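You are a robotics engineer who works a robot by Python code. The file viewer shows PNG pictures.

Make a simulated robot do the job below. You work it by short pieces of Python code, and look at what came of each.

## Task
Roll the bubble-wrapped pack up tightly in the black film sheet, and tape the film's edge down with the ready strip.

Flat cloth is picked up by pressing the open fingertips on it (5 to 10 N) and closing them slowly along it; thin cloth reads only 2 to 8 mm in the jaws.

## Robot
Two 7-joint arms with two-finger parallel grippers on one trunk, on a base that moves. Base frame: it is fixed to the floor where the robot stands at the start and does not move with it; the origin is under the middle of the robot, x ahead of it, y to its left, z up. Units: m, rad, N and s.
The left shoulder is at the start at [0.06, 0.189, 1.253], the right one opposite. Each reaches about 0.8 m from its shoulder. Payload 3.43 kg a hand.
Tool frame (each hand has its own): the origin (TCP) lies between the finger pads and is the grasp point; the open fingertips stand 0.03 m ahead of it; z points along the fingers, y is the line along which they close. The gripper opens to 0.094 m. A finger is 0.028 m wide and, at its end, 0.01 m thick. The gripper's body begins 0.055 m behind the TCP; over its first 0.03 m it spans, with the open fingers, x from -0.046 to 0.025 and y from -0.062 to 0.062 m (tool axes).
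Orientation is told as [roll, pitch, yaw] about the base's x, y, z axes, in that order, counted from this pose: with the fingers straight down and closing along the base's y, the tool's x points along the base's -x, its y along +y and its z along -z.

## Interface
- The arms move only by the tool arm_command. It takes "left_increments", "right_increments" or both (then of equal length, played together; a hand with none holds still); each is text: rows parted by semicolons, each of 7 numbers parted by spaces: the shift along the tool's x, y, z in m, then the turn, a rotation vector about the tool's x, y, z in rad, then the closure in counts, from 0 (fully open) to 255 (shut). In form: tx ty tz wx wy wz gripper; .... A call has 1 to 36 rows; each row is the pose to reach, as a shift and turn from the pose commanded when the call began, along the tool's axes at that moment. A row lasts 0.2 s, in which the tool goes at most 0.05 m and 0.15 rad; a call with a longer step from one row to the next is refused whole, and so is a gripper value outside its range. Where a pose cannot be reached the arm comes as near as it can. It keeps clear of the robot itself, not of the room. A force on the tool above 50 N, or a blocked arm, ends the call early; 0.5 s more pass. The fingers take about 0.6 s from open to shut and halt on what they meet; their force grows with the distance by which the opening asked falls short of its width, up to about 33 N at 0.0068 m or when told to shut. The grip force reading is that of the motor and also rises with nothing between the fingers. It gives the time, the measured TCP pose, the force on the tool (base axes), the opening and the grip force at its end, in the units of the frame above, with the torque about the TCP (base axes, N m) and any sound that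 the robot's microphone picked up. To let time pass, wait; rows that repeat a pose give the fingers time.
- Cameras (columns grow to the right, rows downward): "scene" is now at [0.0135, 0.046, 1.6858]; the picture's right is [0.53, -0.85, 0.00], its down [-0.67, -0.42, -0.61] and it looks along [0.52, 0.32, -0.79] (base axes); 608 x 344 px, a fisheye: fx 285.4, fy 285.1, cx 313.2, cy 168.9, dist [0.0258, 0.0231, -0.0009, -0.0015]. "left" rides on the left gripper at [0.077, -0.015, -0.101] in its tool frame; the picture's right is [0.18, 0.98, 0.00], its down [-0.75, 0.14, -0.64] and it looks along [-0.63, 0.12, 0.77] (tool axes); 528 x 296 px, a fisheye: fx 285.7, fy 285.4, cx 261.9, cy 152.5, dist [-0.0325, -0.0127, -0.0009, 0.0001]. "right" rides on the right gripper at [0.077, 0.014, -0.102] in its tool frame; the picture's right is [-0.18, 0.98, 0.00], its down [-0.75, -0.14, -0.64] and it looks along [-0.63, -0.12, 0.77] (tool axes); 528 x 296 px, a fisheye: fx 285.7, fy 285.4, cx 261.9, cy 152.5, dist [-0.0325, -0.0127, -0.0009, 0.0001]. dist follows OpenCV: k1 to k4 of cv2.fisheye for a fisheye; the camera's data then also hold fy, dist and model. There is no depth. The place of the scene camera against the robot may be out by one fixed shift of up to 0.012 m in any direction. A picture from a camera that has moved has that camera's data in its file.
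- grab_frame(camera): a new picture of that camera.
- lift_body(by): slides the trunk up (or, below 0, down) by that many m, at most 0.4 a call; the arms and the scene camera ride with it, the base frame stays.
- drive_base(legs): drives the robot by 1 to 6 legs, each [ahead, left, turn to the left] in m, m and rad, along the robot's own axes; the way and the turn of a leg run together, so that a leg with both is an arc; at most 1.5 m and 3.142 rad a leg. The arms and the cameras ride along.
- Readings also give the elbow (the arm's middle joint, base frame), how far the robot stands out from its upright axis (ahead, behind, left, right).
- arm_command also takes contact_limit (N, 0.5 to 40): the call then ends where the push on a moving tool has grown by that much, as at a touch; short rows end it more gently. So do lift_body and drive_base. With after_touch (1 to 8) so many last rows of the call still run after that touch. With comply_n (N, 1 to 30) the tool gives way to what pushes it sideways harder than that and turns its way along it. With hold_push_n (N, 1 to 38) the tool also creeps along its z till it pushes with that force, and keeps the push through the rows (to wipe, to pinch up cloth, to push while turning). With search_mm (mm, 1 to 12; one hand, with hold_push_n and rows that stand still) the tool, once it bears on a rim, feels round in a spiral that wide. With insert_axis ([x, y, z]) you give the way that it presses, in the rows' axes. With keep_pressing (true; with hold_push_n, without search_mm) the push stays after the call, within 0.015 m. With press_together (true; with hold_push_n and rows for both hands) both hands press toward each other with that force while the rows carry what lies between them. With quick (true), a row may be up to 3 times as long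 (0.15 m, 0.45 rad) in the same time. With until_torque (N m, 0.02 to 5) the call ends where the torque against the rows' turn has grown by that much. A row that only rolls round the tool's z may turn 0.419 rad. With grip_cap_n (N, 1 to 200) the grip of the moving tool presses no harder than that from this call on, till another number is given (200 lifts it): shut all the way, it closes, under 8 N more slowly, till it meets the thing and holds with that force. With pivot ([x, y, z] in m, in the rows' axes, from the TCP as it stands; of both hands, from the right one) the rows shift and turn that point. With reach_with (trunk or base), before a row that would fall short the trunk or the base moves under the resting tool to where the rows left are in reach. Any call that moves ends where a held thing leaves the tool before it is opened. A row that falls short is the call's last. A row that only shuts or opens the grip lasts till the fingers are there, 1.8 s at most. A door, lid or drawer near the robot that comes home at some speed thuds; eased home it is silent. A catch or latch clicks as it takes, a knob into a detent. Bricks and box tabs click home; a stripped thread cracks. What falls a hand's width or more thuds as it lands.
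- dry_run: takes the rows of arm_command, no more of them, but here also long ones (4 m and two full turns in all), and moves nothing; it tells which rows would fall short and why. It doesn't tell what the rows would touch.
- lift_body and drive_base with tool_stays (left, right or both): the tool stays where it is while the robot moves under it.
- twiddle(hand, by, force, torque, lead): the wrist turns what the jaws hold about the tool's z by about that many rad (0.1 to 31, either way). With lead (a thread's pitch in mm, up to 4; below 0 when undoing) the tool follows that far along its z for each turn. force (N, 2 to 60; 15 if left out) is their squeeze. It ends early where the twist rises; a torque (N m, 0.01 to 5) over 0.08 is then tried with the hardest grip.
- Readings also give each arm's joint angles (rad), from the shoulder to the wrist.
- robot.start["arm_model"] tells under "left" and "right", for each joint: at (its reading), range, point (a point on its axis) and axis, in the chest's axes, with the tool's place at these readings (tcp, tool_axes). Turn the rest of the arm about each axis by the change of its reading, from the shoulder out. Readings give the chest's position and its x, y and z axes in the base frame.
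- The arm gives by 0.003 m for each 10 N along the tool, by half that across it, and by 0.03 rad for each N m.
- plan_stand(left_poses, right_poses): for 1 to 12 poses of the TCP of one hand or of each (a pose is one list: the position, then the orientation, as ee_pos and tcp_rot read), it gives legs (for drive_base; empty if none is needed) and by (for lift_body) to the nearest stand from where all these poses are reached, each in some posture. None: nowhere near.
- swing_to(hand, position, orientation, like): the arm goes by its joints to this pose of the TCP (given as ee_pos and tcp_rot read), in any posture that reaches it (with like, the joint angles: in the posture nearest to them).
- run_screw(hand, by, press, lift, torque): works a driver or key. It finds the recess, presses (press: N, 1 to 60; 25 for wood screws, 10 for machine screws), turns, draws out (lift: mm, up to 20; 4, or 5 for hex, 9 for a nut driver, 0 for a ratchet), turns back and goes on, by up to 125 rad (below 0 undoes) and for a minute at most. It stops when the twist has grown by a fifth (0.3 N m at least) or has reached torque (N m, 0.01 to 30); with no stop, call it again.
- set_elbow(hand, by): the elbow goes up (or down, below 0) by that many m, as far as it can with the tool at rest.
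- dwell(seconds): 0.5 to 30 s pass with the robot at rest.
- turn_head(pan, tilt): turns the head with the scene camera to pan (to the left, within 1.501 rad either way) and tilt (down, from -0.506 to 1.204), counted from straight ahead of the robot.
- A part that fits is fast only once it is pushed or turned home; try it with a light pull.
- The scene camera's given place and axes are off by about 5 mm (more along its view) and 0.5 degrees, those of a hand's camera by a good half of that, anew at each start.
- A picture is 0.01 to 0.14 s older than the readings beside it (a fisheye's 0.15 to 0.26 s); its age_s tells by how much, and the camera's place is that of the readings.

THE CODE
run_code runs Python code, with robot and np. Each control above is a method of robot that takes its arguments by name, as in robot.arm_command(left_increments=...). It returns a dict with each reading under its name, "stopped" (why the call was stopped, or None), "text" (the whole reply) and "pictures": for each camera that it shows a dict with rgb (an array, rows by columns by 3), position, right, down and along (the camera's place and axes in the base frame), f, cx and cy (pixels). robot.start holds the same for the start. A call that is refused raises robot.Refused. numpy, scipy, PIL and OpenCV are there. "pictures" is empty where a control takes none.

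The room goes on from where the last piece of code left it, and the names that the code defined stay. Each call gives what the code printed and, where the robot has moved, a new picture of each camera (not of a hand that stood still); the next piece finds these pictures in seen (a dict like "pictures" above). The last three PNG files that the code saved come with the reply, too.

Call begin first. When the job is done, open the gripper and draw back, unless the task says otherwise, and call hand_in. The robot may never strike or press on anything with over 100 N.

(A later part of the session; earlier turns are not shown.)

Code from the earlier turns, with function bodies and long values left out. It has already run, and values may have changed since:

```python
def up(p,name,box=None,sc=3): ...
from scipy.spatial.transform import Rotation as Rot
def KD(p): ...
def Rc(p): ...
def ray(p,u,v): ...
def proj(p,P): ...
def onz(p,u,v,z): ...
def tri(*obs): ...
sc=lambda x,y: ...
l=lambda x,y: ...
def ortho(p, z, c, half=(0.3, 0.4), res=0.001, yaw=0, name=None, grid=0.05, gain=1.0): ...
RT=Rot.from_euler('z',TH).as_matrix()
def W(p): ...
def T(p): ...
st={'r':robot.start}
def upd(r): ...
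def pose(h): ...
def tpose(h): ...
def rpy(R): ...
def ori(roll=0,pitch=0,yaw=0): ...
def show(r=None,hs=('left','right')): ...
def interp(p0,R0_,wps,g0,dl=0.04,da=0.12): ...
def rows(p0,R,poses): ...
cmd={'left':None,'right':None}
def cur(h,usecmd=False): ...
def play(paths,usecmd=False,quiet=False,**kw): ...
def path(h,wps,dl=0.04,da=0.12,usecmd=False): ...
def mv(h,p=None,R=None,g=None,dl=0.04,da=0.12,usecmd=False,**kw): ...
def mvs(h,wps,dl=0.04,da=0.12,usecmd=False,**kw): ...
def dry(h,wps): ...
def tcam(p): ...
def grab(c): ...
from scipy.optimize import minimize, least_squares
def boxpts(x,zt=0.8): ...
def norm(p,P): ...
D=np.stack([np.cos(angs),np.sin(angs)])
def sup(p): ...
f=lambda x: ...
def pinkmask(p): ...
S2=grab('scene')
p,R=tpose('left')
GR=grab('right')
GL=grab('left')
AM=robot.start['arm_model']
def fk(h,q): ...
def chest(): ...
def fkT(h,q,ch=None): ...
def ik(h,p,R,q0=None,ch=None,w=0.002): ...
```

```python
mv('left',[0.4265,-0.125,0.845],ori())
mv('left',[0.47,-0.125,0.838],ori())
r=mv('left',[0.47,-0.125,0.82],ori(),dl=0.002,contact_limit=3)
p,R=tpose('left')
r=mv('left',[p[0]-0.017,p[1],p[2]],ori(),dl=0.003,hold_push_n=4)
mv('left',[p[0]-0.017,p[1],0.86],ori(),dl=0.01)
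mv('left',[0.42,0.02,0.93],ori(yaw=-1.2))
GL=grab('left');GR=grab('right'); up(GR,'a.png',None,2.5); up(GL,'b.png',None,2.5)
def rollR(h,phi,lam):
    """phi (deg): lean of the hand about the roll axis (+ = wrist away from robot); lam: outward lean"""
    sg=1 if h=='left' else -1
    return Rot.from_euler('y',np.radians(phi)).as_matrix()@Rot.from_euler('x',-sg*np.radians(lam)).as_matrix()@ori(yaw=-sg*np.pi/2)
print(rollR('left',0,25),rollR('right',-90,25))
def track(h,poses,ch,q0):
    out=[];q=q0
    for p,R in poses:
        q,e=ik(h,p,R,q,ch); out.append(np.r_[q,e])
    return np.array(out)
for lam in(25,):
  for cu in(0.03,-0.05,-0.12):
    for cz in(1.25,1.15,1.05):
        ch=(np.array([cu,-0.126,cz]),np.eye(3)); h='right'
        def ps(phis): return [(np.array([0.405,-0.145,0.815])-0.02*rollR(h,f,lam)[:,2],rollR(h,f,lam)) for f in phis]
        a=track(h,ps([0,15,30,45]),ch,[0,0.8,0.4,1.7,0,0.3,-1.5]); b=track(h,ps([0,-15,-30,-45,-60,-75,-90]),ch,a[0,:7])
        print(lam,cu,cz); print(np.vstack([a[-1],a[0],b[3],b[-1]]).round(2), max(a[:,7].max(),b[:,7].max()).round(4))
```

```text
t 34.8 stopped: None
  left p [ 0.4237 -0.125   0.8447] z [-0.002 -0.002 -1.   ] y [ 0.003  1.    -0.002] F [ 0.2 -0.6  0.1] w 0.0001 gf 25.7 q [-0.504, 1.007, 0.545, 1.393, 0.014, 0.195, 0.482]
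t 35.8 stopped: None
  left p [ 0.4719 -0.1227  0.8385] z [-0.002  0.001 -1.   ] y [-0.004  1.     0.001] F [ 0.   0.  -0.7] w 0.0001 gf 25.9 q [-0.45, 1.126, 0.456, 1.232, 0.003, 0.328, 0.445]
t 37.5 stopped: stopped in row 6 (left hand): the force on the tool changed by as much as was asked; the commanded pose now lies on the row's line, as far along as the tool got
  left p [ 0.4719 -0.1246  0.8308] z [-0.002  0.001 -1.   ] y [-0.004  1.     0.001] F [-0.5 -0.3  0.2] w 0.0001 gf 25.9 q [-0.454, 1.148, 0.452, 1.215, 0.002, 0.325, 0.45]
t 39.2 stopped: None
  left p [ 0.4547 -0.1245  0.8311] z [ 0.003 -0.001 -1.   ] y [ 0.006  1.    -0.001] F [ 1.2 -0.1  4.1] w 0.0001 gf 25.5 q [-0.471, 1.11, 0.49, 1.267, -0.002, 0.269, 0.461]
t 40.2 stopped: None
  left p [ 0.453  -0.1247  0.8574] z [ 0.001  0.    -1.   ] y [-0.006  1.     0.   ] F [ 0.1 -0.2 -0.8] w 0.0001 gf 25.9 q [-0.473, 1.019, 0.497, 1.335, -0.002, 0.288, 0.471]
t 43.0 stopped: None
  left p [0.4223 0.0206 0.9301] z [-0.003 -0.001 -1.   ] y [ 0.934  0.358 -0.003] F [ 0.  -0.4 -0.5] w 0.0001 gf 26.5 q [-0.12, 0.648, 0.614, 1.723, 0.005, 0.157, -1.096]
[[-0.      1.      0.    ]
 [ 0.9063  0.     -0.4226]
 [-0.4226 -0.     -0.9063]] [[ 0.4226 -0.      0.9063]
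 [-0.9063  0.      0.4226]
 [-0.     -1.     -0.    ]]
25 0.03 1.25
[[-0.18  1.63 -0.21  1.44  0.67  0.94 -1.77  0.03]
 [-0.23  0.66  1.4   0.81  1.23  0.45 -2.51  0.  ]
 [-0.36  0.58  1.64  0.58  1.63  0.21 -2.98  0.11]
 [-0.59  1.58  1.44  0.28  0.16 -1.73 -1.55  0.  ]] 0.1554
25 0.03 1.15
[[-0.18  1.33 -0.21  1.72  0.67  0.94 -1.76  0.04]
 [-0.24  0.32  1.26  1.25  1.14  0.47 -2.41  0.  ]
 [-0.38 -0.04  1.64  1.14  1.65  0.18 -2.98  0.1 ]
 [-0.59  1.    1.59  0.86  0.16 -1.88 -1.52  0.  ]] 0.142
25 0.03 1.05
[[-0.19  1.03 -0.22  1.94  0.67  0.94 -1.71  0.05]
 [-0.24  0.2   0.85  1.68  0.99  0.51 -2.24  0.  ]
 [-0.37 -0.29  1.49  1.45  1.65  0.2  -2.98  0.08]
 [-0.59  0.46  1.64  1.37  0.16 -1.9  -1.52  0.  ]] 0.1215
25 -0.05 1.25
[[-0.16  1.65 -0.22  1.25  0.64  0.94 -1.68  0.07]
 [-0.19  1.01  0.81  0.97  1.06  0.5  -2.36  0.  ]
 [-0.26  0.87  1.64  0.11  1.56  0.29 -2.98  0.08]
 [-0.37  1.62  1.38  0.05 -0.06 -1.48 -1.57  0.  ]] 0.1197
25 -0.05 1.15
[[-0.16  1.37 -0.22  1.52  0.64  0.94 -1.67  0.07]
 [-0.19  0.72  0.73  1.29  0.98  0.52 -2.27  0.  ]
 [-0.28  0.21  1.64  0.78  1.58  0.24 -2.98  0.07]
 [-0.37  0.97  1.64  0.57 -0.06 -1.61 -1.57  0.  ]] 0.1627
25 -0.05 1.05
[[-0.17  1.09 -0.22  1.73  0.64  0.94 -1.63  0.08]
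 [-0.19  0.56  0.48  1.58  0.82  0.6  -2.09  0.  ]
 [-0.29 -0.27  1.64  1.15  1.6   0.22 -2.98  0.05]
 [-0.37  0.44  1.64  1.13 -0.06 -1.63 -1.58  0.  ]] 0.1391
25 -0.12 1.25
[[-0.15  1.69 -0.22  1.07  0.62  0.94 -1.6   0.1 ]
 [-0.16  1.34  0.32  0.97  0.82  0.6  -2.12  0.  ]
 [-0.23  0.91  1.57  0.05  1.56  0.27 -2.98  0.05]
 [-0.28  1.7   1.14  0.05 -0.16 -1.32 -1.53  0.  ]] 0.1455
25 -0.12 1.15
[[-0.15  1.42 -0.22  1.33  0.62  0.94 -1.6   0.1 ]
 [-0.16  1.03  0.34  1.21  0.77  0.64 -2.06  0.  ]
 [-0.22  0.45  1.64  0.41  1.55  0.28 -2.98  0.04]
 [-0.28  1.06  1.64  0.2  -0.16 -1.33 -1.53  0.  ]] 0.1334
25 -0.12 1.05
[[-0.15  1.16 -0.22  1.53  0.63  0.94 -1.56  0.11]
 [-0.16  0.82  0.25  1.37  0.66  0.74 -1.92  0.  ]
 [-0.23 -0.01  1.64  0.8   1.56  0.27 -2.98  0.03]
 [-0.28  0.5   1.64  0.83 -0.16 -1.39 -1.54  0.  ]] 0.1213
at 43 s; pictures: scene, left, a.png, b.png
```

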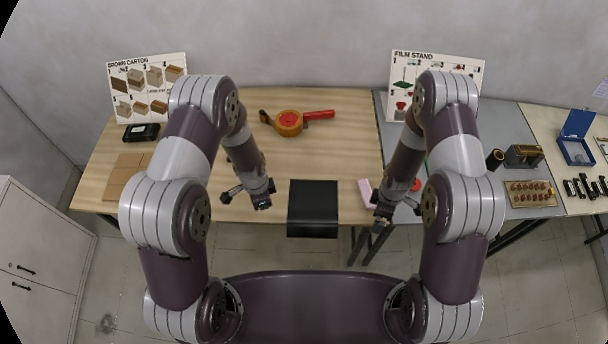

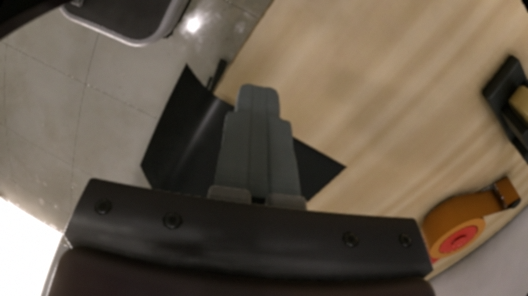

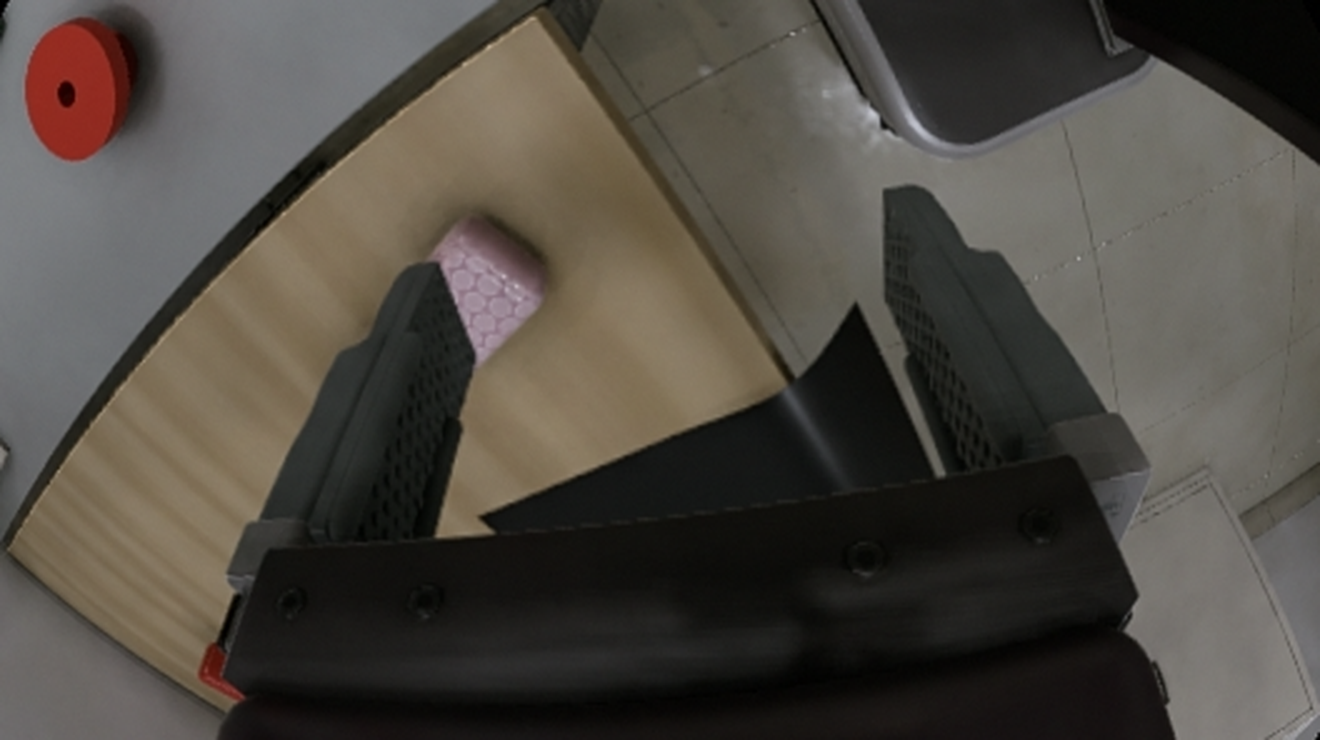

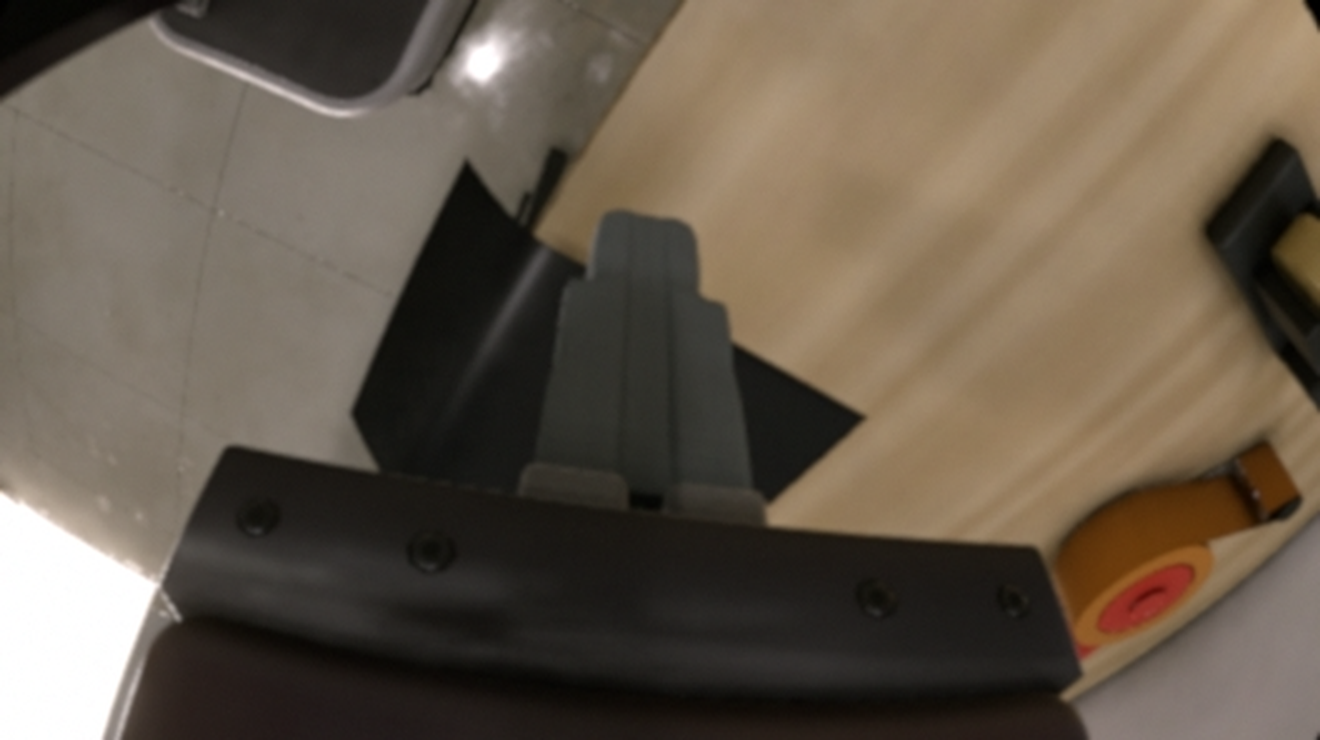

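```python
def fitpack(pics,x0):
    sp=[(p,)+sup(p) for p in pics]
    g=lambda x:np.concatenate([((norm(p,boxpts(list(x[:3])+[0.115,0.041,0.026,0.008],0.8))@D).max(0)-sv)[ok]*285 for p,sv,ok in sp])
    o=least_squares(g,x0,loss='soft_l1',x_scale=0.01); return o.x,np.abs(o.fun).mean()
mv('right',[0.50,-0.315,0.90],ori(yaw=0.245),g=60)
G=grab('right'); print(fitpack([G],[0.52,-0.31,0.25])); up(G,'a.png',None,2.5)
print(onz(GL,866/2.5,417/2.5,.8),onz(GR,479/2.5,516/2.5,.8),onz(GL,533/2.5,235/2.5,.8),onz(GR,792/2.5,386/2.5,.8), tri((GL,352/2.5,412/2.5),(GR,857/2.5,301/2.5)))
```

```text
t 45.2 stopped: None
  right p [ 0.4994 -0.3138  0.9015] z [-0.001 -0.    -1.   ] y [-0.245  0.969  0.   ] F [-0.3  0.5 -0.6] w 0.0719 gf 0.1 q [-0.005, 1.033, 0.201, 1.627, -0.002, 0.278, -0.234]
(array([ 0.5214, -0.3102,  0.2406]), np.float64(0.92804330153084))
[ 0.5766 -0.0448  0.8   ] [ 0.5794 -0.2122  0.8   ] [ 0.408  -0.0409  0.8   ] [ 0.4117 -0.2077  0.8   ] (array([ 0.3716, -0.207 ,  0.7655]), [0.0018, 0.0018])
at 45 s; pictures: scene, right, a.png
```

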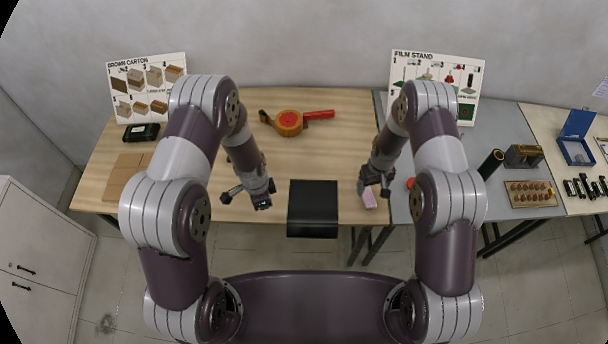

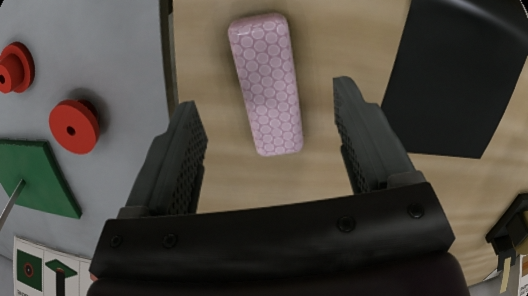

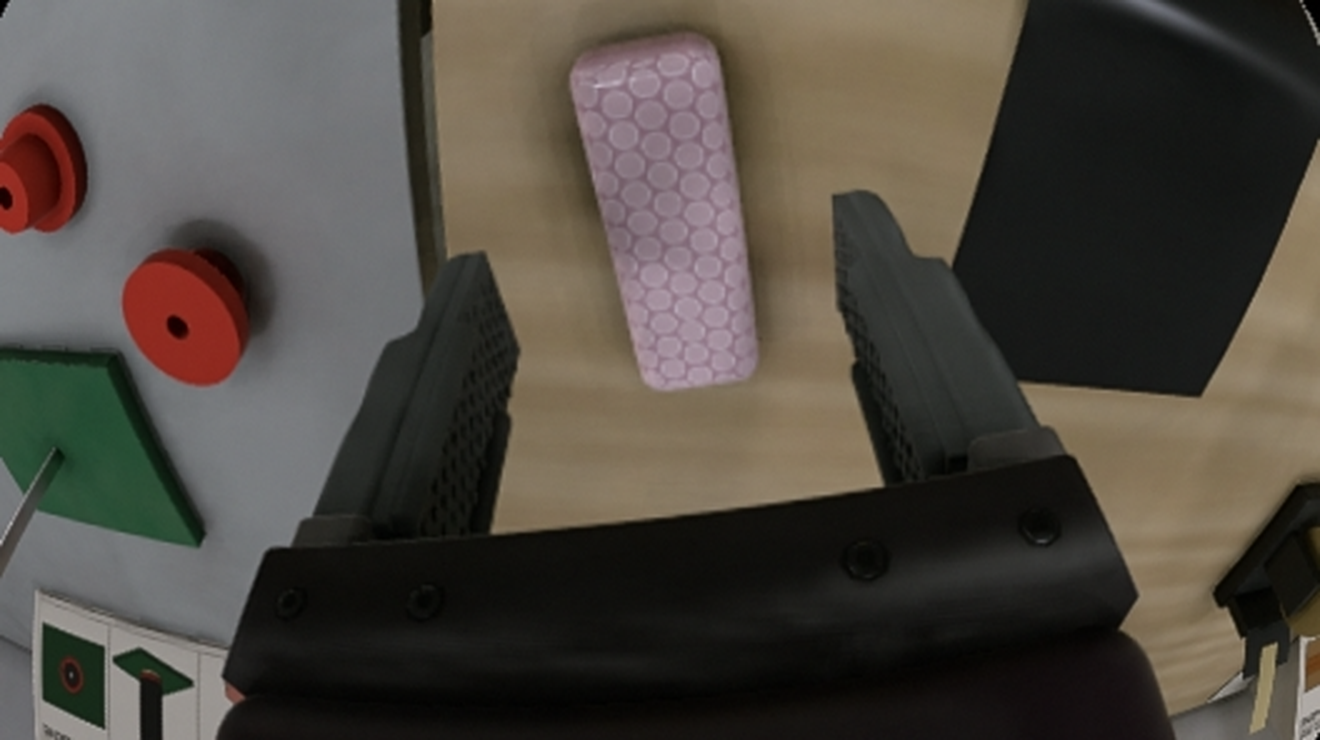

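```python
Rk=ori(yaw=0.242)
mv('right',[0.5205,-0.3102,0.875],Rk,g=255)
r=mv('right',[0.5205,-0.3102,0.845],Rk,dl=0.002,contact_limit=2)
mv('right',[0.5205,-0.3102,0.875],Rk,quiet=True)
mv('right',None,None,g=70,quiet=True)
G=grab('right'); x,e=fitpack([G],[0.52,-0.31,0.25]); print(x,e)
mv('right',[0.5205,-0.3102,0.835],Rk,dl=0.01)
mv('right',None,None,g=255,grip_cap_n=10,usecmd=True)
G=grab('right'); up(G,'a.png',None,2.5)
```

```text
t 46.2 stopped: None
  right p [ 0.5222 -0.3126  0.8747] z [ 0.002  0.    -1.   ] y [-0.236  0.972  0.   ] F [0.6 0.3 1.1] w 0.0 gf 24.6 q [-0.01, 1.152, 0.175, 1.489, 0.0, 0.323, -0.222]
t 49.1 stopped: stopped in row 12 (right hand): the force on the tool changed by as much as was asked; the commanded pose now lies on the row's line, as far along as the tool got
  right p [ 0.5204 -0.3089  0.8545] z [ 0.002  0.    -1.   ] y [-0.236  0.972  0.   ] F [-0.4  1.   0. ] w 0.0 gf 24.1 q [-0.016, 1.208, 0.18, 1.443, 0.0, 0.305, -0.215]
[ 0.5174 -0.3089  0.2256] 0.4715151732133879
t 51.6 stopped: None
  right p [ 0.5205 -0.3113  0.8349] z [ 0.003  0.001 -1.   ] y [-0.236  0.972 -0.   ] F [ 0.4 -0.2 -0.1] w 0.068 gf 0.1 q [-0.014, 1.264, 0.187, 1.389, 0.0, 0.293, -0.22]
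t 54.2 stopped: None
  right p [ 0.5204 -0.3113  0.8353] z [ 0.003  0.004 -1.   ] y [-0.238  0.971  0.003] F [0.1 0.8 0.3] w 0.0401 gf 9.3 q [-0.014, 1.264, 0.187, 1.389, 0.005, 0.297, -0.225]
  >> left_mean force: [0.12, -0.04, 0.14]
  >> right_mean force: [0.06, -0.14, 0.27]
at 54 s; pictures: scene, right, a.png
```

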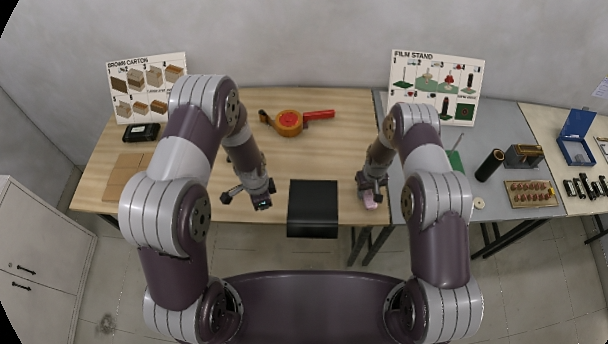

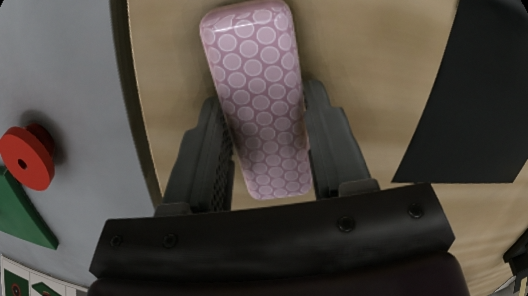

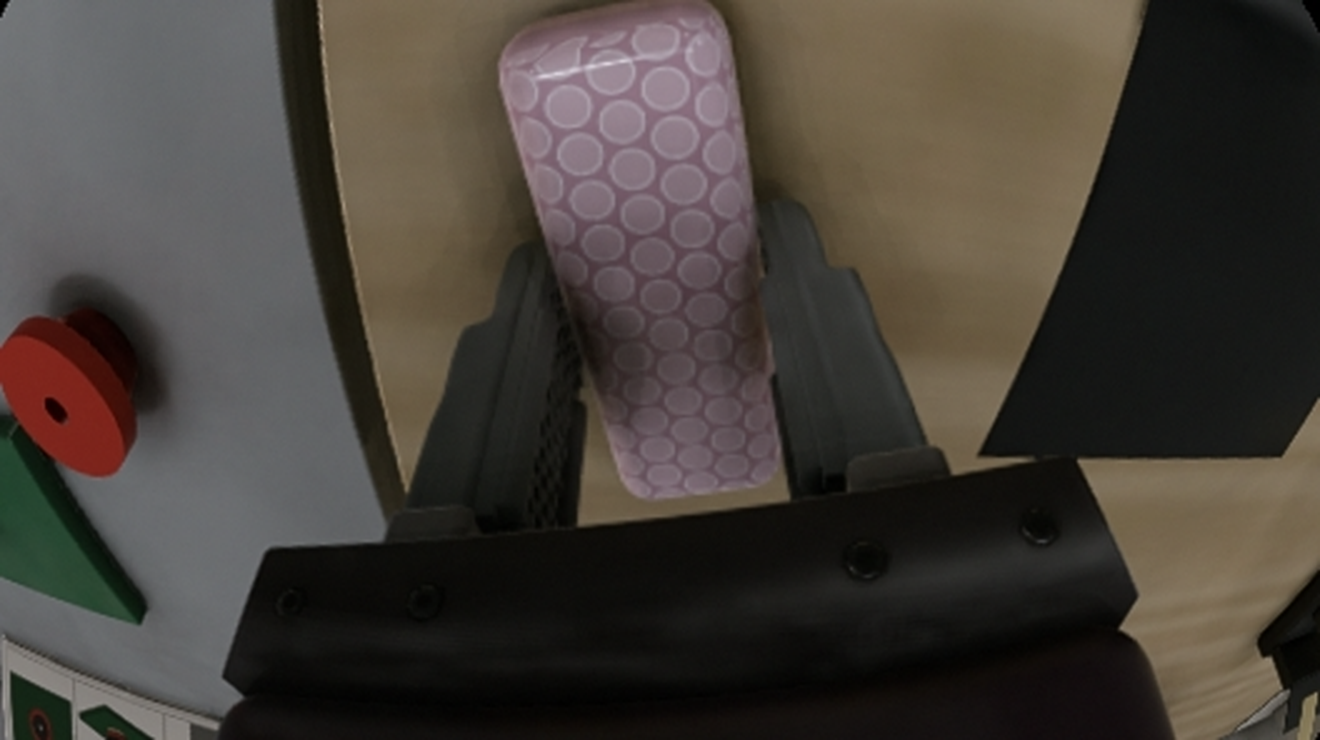

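```python
mv('right',[0.5205,-0.3102,0.875],Rk,dl=0.015)
r=upd(robot.dwell(seconds=3)); show(r,('right',))
mv('left',[0.44,0.06,0.92],ori(yaw=-np.pi/2,roll=0),g=0,quiet=True)
mv('right',[0.437,-0.125,0.87],ori(yaw=np.pi/2),dl=0.025)
mv('right',[0.437,-0.125,0.843],ori(yaw=np.pi/2),dl=0.008)
G=grab('right'); up(G,'a.png',None,2.5)
ortho(G,0.8005,(0.48,-0.125),(0.13,0.15),res=0.0003,name='b.png',gain=1.5);
S3=grab('scene'); ortho(S3,0.8005,(0.48,-0.125),(0.13,0.15),res=0.0003,name='c.png',gain=1.5);
```

```text
t 55.4 stopped: None
  right p [ 0.522  -0.3085  0.8744] z [-0.003 -0.007 -1.   ] y [-0.238  0.971 -0.006] F [ 1.1  1.4 -0.2] w 0.0401 gf 9.2 q [-0.023, 1.147, 0.19, 1.475, -0.019, 0.333, -0.192]
t 58.4 stopped: None
  right p [ 0.522  -0.3084  0.8742] z [-0.005 -0.008 -1.   ] y [-0.24   0.971 -0.007] F [ 0.5 -0.2 -1.3] w 0.0401 gf 9.6 q [-0.023, 1.147, 0.19, 1.473, -0.021, 0.333, -0.19]
  >> left_mean force: [0.17, -0.07, -0.1]
  >> right_mean force: [0.08, 0.14, -0.38]
t 63.8 stopped: None
  right p [ 0.4355 -0.1269  0.8694] z [ 0.004  0.006 -1.   ] y [-1.     0.001 -0.004] F [-0.6  0.  -0.5] w 0.0401 gf 9.3 q [-0.503, 1.07, 0.278, 1.59, 0.017, 0.195, -1.075]
t 65.0 stopped: None
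  right p [ 0.4367 -0.1246  0.8443] z [ 0.003 -0.003 -1.   ] y [-1.     0.002 -0.003] F [ 0.3 -0.   0. ] w 0.0401 gf 9.1 q [-0.511, 1.155, 0.274, 1.513, -0.024, 0.197, -1.028]
at 65 s; pictures: scene, right, left, a.png, b.png, c.png
```

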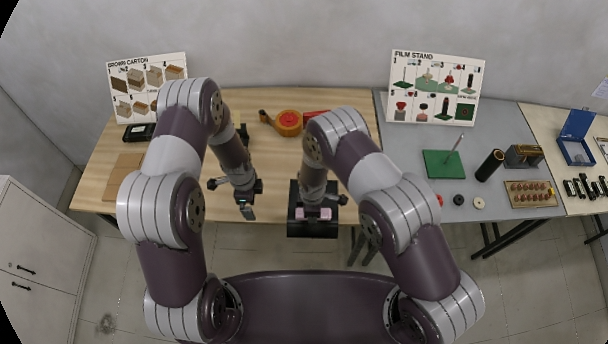

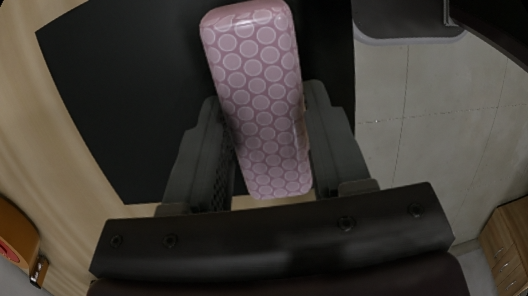

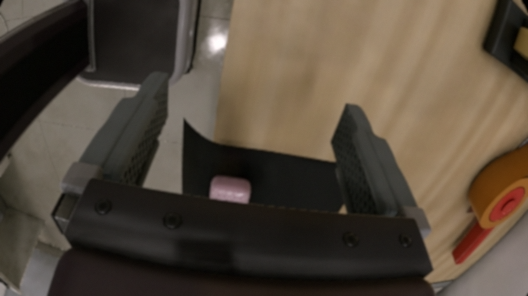

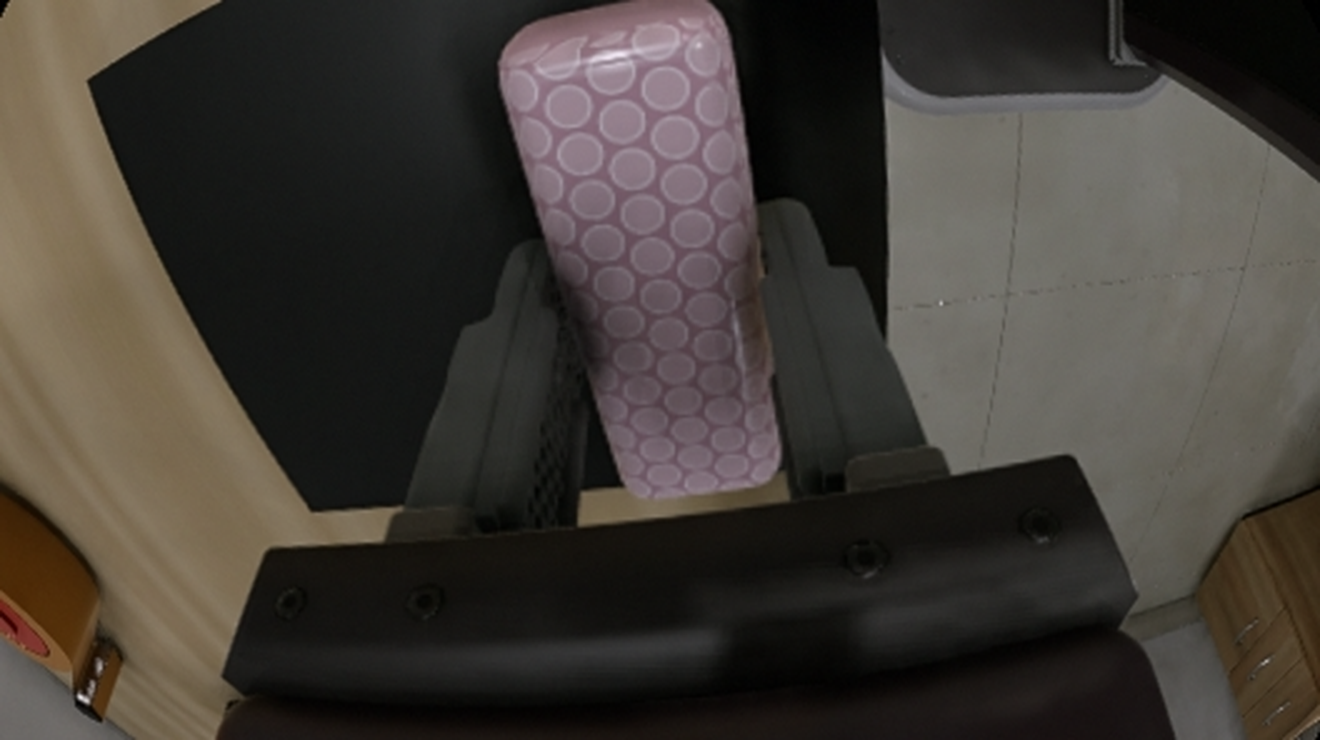

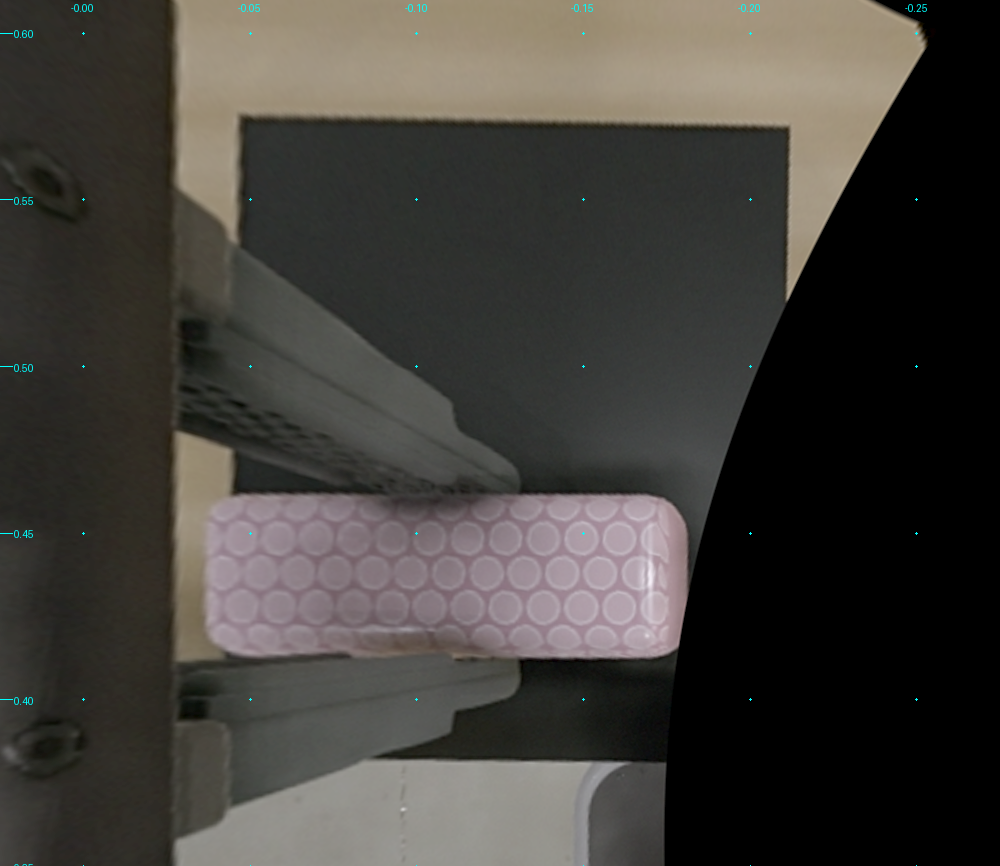

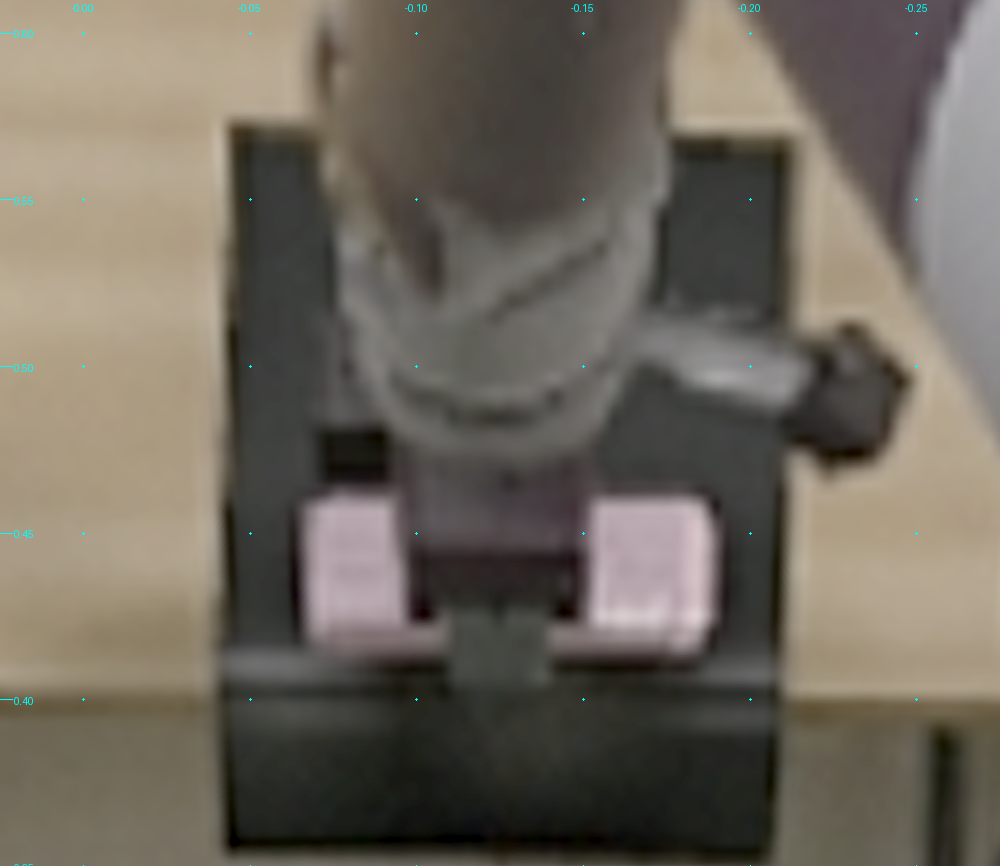

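```python
Rp=ori(yaw=np.pi/2-0.014)
mv('right',[0.434,-0.1255,0.841],Rp,dl=0.004)
r=mv('right',[0.434,-0.1255,0.830],Rp,dl=0.001,contact_limit=2)
mv('right',None,None,g=100)
p,R=tpose('right')
mv('right',[p[0],p[1],0.90],Rp,dl=0.015)
mv('right',[0.44,-0.22,0.91],Rp,g=0)
G=grab('right'); up(G,'a.png',None,2.5); print(fitpack([G],[0.434,-0.125,1.57]))
ortho(G,0.8005,(0.48,-0.125),(0.13,0.15),res=0.0003,name='b.png',gain=1.5);
```

```text
t 65.7 stopped: None
  right p [ 0.4342 -0.1235  0.8409] z [ 0.002 -0.006 -1.   ] y [-1.     0.01  -0.002] F [ 0.4  0.8 -0.1] w 0.0401 gf 9.1 q [-0.517, 1.161, 0.279, 1.515, -0.026, 0.185, -1.012]
t 68.1 stopped: stopped in row 9 (right hand): the force on the tool changed by as much as was asked; the commanded pose now lies on the row's line, as far along as the tool got
  right p [ 0.4338 -0.1283  0.8347] z [-0.002  0.004 -1.   ] y [-1.     0.011  0.002] F [-0.2 -0.  -0.6] w 0.0401 gf 9.3 q [-0.504, 1.176, 0.281, 1.504, 0.017, 0.176, -1.065]
t 68.7 stopped: None
  right p [ 0.4336 -0.1263  0.8352] z [-0.002  0.002 -1.   ] y [-1.     0.011  0.002] F [ 0.2  0.3 -0.6] w 0.0572 gf 0.0 q [-0.506, 1.176, 0.281, 1.503, 0.017, 0.18, -1.061]
  >> left_mean force: [-0.21, -0.15, -0.2]
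  >> right_mean force: [-0.22, 0.28, 0.13]
t 70.1 stopped: None
  right p [ 0.4333 -0.1277  0.9006] z [ 0.     0.004 -1.   ] y [-1.     0.021  0.   ] F [0.5 0.1 0. ] w 0.0572 gf 0.0 q [-0.506, 0.979, 0.283, 1.646, 0.012, 0.23, -1.049]
t 71.3 stopped: None
  right p [ 0.4416 -0.218   0.9083] z [-0.001  0.003 -1.   ] y [-1.     0.011  0.001] F [ 0.3 -0.3 -0.1] w 0.0942 gf 0.1 q [-0.276, 0.895, 0.339, 1.751, 0.021, 0.157, -1.297]
(array([ 0.4321, -0.1244,  1.5497]), np.float64(1.877259205647071))
at 71 s; pictures: scene, right, a.png, b.png
```

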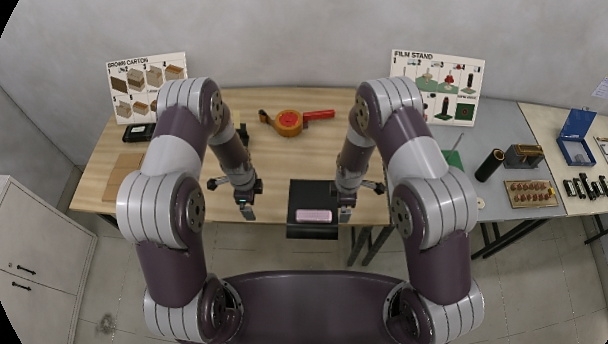

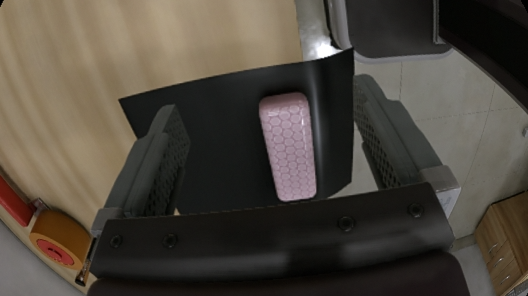

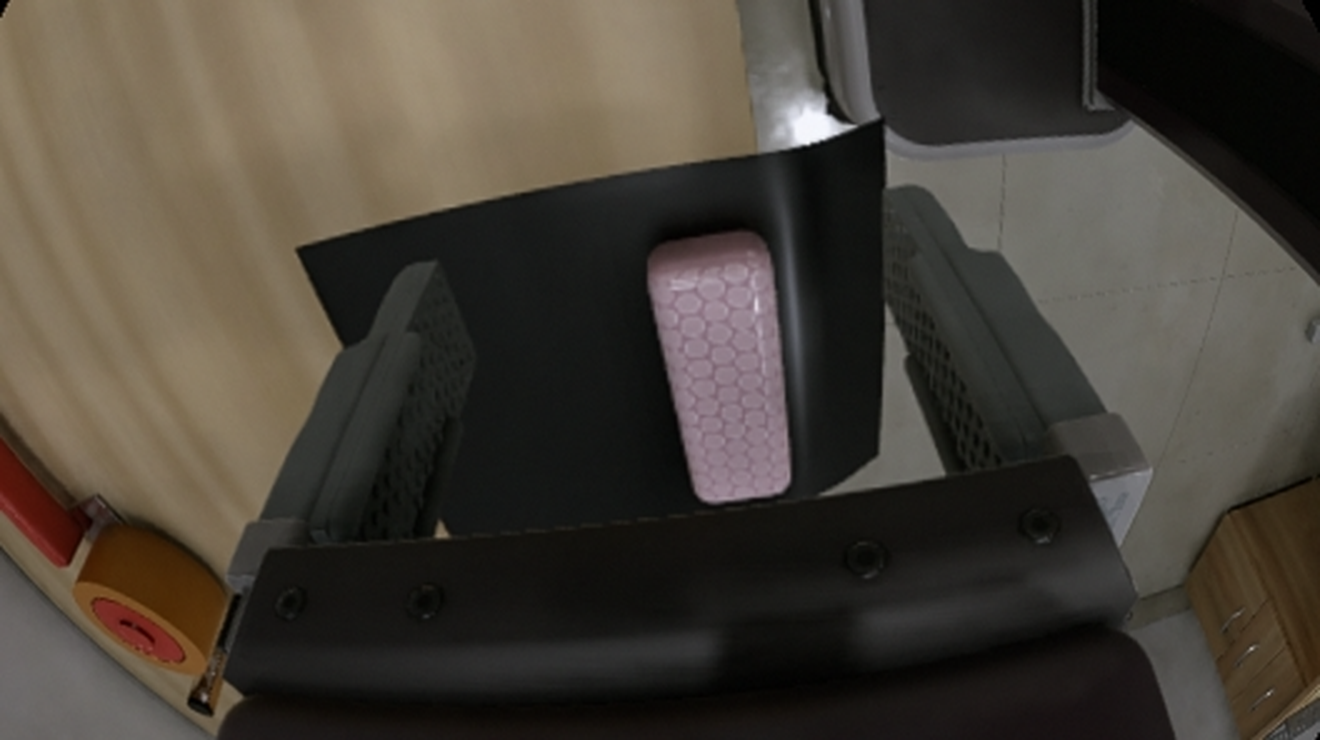

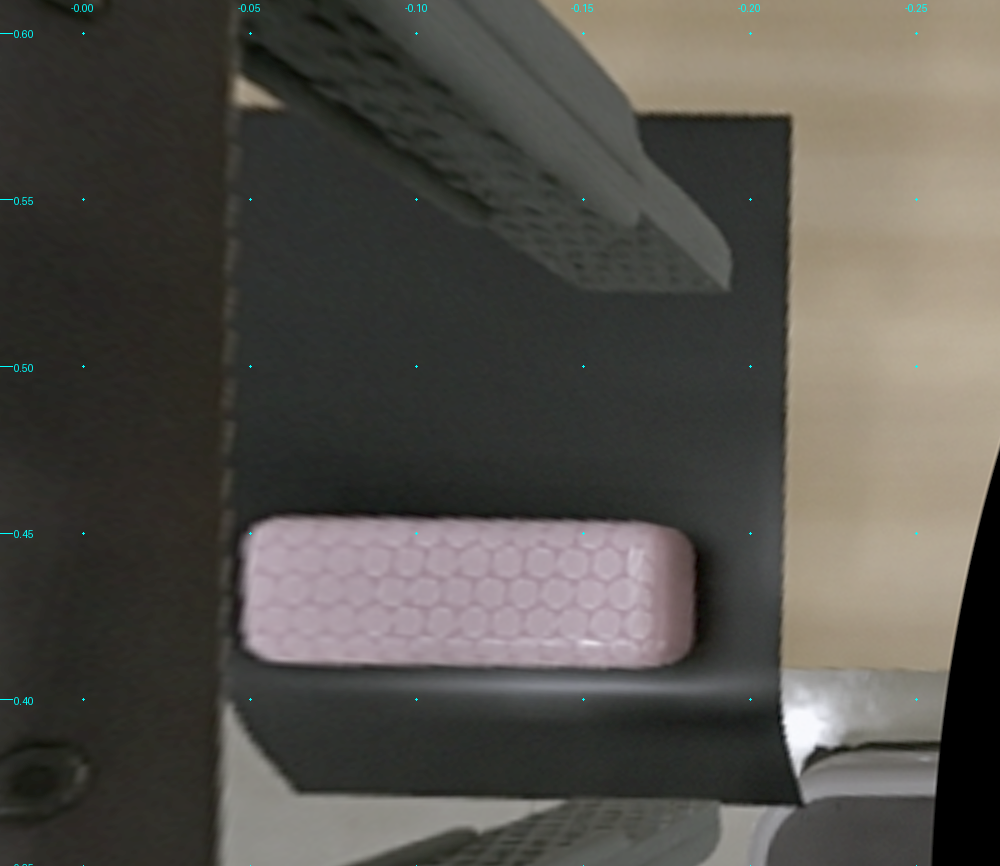

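```python
LAM=30
for cu in(0.03,-0.04,-0.11):
    for cz in(1.25,1.15,1.05):
        ch=(np.array([cu,-0.126,cz]),np.eye(3)); h='right'
        def ps(phis): return [(np.array([0.40,-0.145,0.815])-0.025*rollR(h,f,LAM)[:,2],rollR(h,f,LAM)) for f in phis]
        ph=list(range(-100,51,10))
        a=track(h,ps(ph),ch,[-0.4,0.8,1.3,0.9,0,-1.5,-1.5])
        print(cu,cz,'maxerr',a[:,7].max().round(4),'min|q6|',np.abs(a[:,5]).min().round(2)); print(a[[0,3,6,10,15]].round(2))
```

```text
0.03 1.25 maxerr 0.0001 min|q6| 0.53
[[-0.45  1.8   1.1   0.48 -0.09 -1.96 -1.68  0.  ]
 [-0.42  1.26  1.31  0.96 -0.12 -1.66 -1.44  0.  ]
 [-0.29  0.91  1.21  1.33 -0.36 -1.13 -1.18  0.  ]
 [-0.18  1.04  0.59  1.55 -1.32 -0.53 -0.08  0.  ]
 [-0.12  1.75 -0.03  0.92 -2.51 -1.37  1.52  0.  ]]
0.03 1.15 maxerr 0.0001 min|q6| 0.52
[[-0.45  1.17  1.63  0.6  -0.09 -1.99 -1.68  0.  ]
 [-0.42  0.65  1.61  1.23 -0.12 -1.62 -1.44  0.  ]
 [-0.29  0.38  1.35  1.61 -0.38 -1.02 -1.13  0.  ]
 [-0.18  0.72  0.56  1.81 -1.49 -0.52  0.11  0.  ]
 [-0.12  1.37  0.07  1.25 -2.51 -1.33  1.49  0.  ]]
0.03 1.05 maxerr 0.0166 min|q6| 0.49
[[-0.42  0.57  1.64  1.26 -0.14 -1.99 -1.71  0.02]
 [-0.42  0.25  1.45  1.78 -0.12 -1.6  -1.43  0.  ]
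 [-0.3   0.11  1.05  2.05 -0.41 -0.91 -1.07  0.  ]
 [-0.18  0.56  0.24  2.12 -1.78 -0.53  0.45  0.  ]
 [-0.12  1.13 -0.03  1.51 -2.52 -1.39  1.54  0.  ]]
-0.04 1.25 maxerr 0.0177 min|q6| 0.52
[[-0.29  1.81  0.96  0.45 -0.24 -1.8  -1.68  0.  ]
 [-0.28  1.27  1.17  0.92 -0.26 -1.48 -1.45  0.  ]
 [-0.22  0.96  1.07  1.23 -0.47 -0.95 -1.11  0.  ]
 [-0.15  1.21  0.34  1.43 -1.71 -0.52  0.33  0.  ]
 [-0.1   2.09 -0.22  0.34 -2.53 -1.66  1.76  0.02]]
-0.04 1.15 maxerr 0.0001 min|q6| 0.5
[[-0.29  1.21  1.38  0.7  -0.25 -1.87 -1.7   0.  ]
 [-0.28  0.72  1.42  1.19 -0.26 -1.45 -1.44  0.  ]
 [-0.22  0.5   1.18  1.48 -0.51 -0.86 -1.05  0.  ]
 [-0.15  0.89  0.35  1.64 -1.85 -0.54  0.5   0.  ]
 [-0.1   1.66 -0.1   0.78 -2.54 -1.63  1.69  0.  ]]
-0.04 1.05 maxerr 0.0001 min|q6| 0.48
[[-0.29  0.65  1.57  1.07 -0.25 -1.87 -1.7   0.  ]
 [-0.28  0.25  1.41  1.58 -0.26 -1.36 -1.42  0.  ]
 [-0.22  0.17  1.05  1.79 -0.59 -0.72 -0.93  0.  ]
 [-0.15  0.68  0.21  1.83 -2.09 -0.61  0.78  0.  ]
 [-0.1   1.34 -0.07  1.06 -2.54 -1.63  1.7   0.  ]]
-0.11 1.25 maxerr 0.0609 min|q6| 0.5
[[-0.21  1.89  0.74  0.41 -0.31 -1.62 -1.63  0.  ]
 [-0.21  1.33  0.98  0.87 -0.34 -1.31 -1.41  0.  ]
 [-0.17  1.09  0.85  1.14 -0.59 -0.79 -0.98  0.  ]
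 [-0.12  1.41  0.12  1.21 -2.09 -0.61  0.75  0.  ]
 [-0.08  2.03 -0.22  0.34 -2.52 -1.56  1.78  0.06]]
-0.11 1.15 maxerr 0.0342 min|q6| 0.49
[[-0.21  1.27  1.21  0.64 -0.31 -1.7  -1.65  0.  ]
 [-0.21  0.81  1.27  1.07 -0.34 -1.27 -1.39  0.  ]
 [-0.17  0.64  1.02  1.31 -0.66 -0.71 -0.9   0.  ]
 [-0.12  1.07  0.2   1.39 -2.17 -0.64  0.85  0.  ]
 [-0.08  1.89 -0.22  0.34 -2.51 -1.78  1.86  0.03]]
-0.11 1.05 maxerr 0.0167 min|q6| 0.47
[[-0.21  0.74  1.43  0.95 -0.31 -1.69 -1.65  0.  ]
 [-0.21  0.35  1.32  1.37 -0.36 -1.18 -1.36  0.  ]
 [-0.17  0.32  0.95  1.56 -0.78 -0.6  -0.74  0.  ]
 [-0.12  0.84  0.16  1.53 -2.31 -0.74  1.03  0.  ]
 [-0.09  1.74 -0.22  0.34 -2.47 -1.96  1.96  0.02]]
at 71 s; pictures: none, as the robot has not moved
```

```python
p,R=tpose('right')
def infinger(pic,u,v,y,p,R):
    o,d=ray(pic,u,v); o=R.T@(o-p); d=R.T@d; return o+d*(y-o[1])/d[1]
for uv in[(437,263),(475,355),(458,420),(435,535)]: print(uv,infinger(G,uv[0]/2.5,uv[1]/2.5,-0.047,p,R))
for uv in[(884,189),(884,297),(905,358),(947,474)]: print(uv,infinger(G,uv[0]/2.5,uv[1]/2.5,0.047,p,R))
play({'left':path('left',[([0.42,0.05,1.0],None,0)]),'right':path('right',[([0.42,-0.30,1.0],None,0)])})
r=upd(robot.drive_base(legs=[[-0.04,0.005,0]])); r=upd(robot.lift_body(by=-0.075)); show(r); print(chest(), r['stands out'])
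def hp(h,C,phi,voff=0.018,d=0.005,s=0.0,lam=None,yaw=None):
    """TCP pose: fingertips d past the roll's axis, voff outward of its middle, shifted s along closing axis (toward far/top side)"""
    lam=LAM if lam is None else lam; yaw=PY if yaw is None else yaw
    sg=1 if h=='left' else -1; Z=Rot.from_euler('z',yaw).as_matrix(); R=Z@rollR(h,phi,lam)
    f=np.radians(phi); er=Z@np.array([np.sin(f),0,np.cos(f)]); et=Z@np.array([np.cos(f),0,-np.sin(f)])
    tip=np.asarray(C,float)-d*er+s*et+sg*voff*Z[:,1]
    return tip-0.03*R[:,2],R
PY=-0.012
C0=np.array([0.433,-0.126,0.8135])
for h in('left','right'):
    p,R=hp(h,[0.36,-0.126,0.86],-90,voff=0.10); q,e=ik(h,p,R,[0.35 if h=='left' else -0.35,0.9,1.3,0.9,0,-1.7,1.5 if h=='left' else -1.5]); print(h,p,q,e)
    dry(h,[(p,R,0)])
```

```text
(437, 263) [ 0.0106 -0.047   0.0335]
(475, 355) [-0.0164 -0.047   0.0337]
(458, 420) [-0.0175 -0.047   0.0115]
(435, 535) [-0.0204 -0.047  -0.0187]
(884, 189) [0.0205 0.047  0.0139]
(884, 297) [-0.0043  0.047   0.0151]
(905, 358) [-0.0074  0.047  -0.0009]
(947, 474) [-0.0095  0.047  -0.0287]
t 72.6 stopped: None
  left p [0.4191 0.0514 1.    ] z [-0.005 -0.003 -1.   ] y [ 1.     0.007 -0.005] F [-0.   0.4  0.1] w 0.0936 gf 0.0 q [-0.028, 0.438, 0.565, 1.854, 0.012, 0.288, -1.557]
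  right p [ 0.4172 -0.3017  1.0003] z [-0.001  0.004 -1.   ] y [-1.     0.011  0.001] F [0.2 0.6 1.6] w 0.0942 gf 0.0 q [-0.045, 0.569, 0.335, 2.014, 0.019, 0.223, -1.525]
t 75.6 stopped: None
  left p [0.3789 0.0554 0.9262] z [-0.005 -0.003 -1.   ] y [ 1.     0.007 -0.005] F [-0.3  0.3  0.4] w 0.0936 gf 0.1 q [-0.028, 0.436, 0.571, 1.85, 0.012, 0.286, -1.557]
  right p [ 0.3797 -0.2972  0.9249] z [-0.001  0.001 -1.   ] y [-1.     0.013  0.001] F [-0.8  0.2  0.3] w 0.0942 gf 0.1 q [-0.045, 0.569, 0.333, 2.014, 0.009, 0.225, -1.515]
(array([-0.0065, -0.1255,  1.1817]), array([[ 1.    , -0.007 ,  0.0015],
       [ 0.007 ,  1.    ,  0.    ],
       [-0.0015,  0.    ,  1.    ]])) [0.452, 0.252, 0.284, 0.278]
left [ 0.3404 -0.0108  0.86  ] [ 0.2589  0.9329  1.6381  0.9446 -0.8371 -1.8283 -1.8445] 0.00010354048272628856
left hand would fall short: row 1, 2 (row 1: joint 2, 3, 7 at its end (1 is at the shoulder); short by 0.027 m and 0.436 rad; another posture of the arm reaches the last pose; with reach_with the robot looks for a place from which the rows are in reach)
right [ 0.3376 -0.2407  0.86  ] [ 0.2511  0.943   1.6378  0.9652 -0.7974 -1.861  -1.8571] 7.494598238673202e-05
right hand would fall short: row 1, 2 (row 1: joint 2 at its end (1 is at the shoulder); short by 0.025 m and 0.454 rad; another posture of the arm reaches the last pose; with reach_with the robot looks for a place from which the rows are in reach)
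at 76 s; pictures: scene, right, left
```

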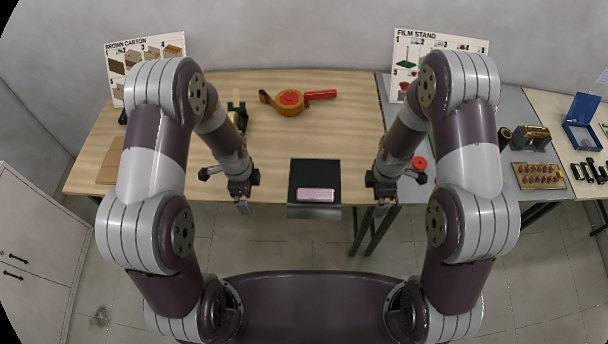

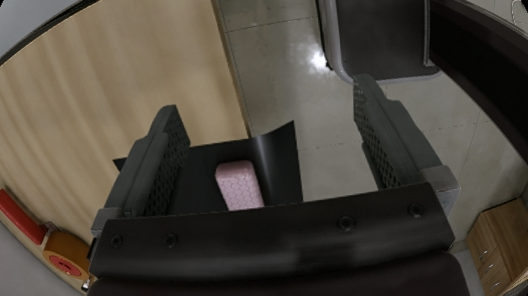

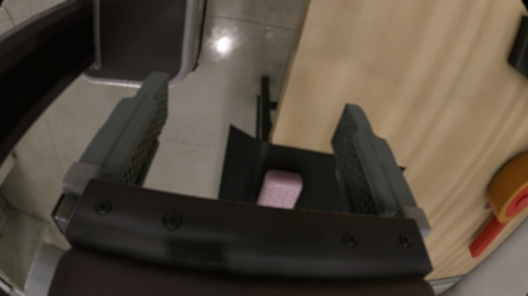

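```python
def swing(h,p,R,like=None):
    kw={} if like is None else {'like':[float(x) for x in like]}
    r=upd(robot.swing_to(hand=h,position=[float(x) for x in W(p)],orientation=[float(x) for x in rpy(RT@R)],**kw)); cmd[h]=None; show(r,(h,)); return r
for h in('left','right'):
    p,R=hp(h,[0.42,-0.126,0.90],-60,voff=0.12); q,e=ik(h,p,R,[-0.1,0.6,1.2,1.3,-0.4,-1.2,-1.2]); print(h,p,q,e)
    swing(h,p,R,q)
h='left'
dry(h,[hp(h,[0.385,-0.126,0.85],-90)+(0,)]+[hp(h,[0.40,-0.126,0.8135],f)+(0,) for f in(-100,-80,-60,-40,-20,0,15)])
h='right'
dry(h,[hp(h,[0.385,-0.126,0.85],-90)+(0,)]+[hp(h,[0.40,-0.126,0.8135],f)+(0,) for f in(-90,-80,-60,-40,-20,0,15,30,50)]);
```

```text
left [0.4035 0.0092 0.9105] [ 0.2413  0.4054  1.3046  1.59   -0.8002 -1.2312 -1.4148] 2.1405159570959323e-05
t 77.7 stopped: None
  left p [0.4029 0.0095 0.9102] z [ 0.743 -0.507 -0.437] y [ 0.506 -0.003  0.863] F [0.1 0.7 0.8] w 0.0936 gf 0.1 q [0.239, 0.384, 1.253, 1.667, -0.794, -1.232, -1.415]
right [ 0.4002 -0.2608  0.9105] [ 0.241   0.3493  1.3065  1.6585 -0.7597 -1.2452 -1.4223] 2.151981199567539e-05
t 79.7 stopped: None
  right p [ 0.3998 -0.2606  0.9098] z [ 0.757  0.489 -0.433] y [-0.5    0.007 -0.866] F [ 0.4 -0.5  0.5] w 0.0942 gf 0.1 q [0.246, 0.785, 0.613, 2.161, -0.724, -1.424, -1.592]
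every row is in reach
every row is in reach
at 80 s; pictures: scene, right, left
```

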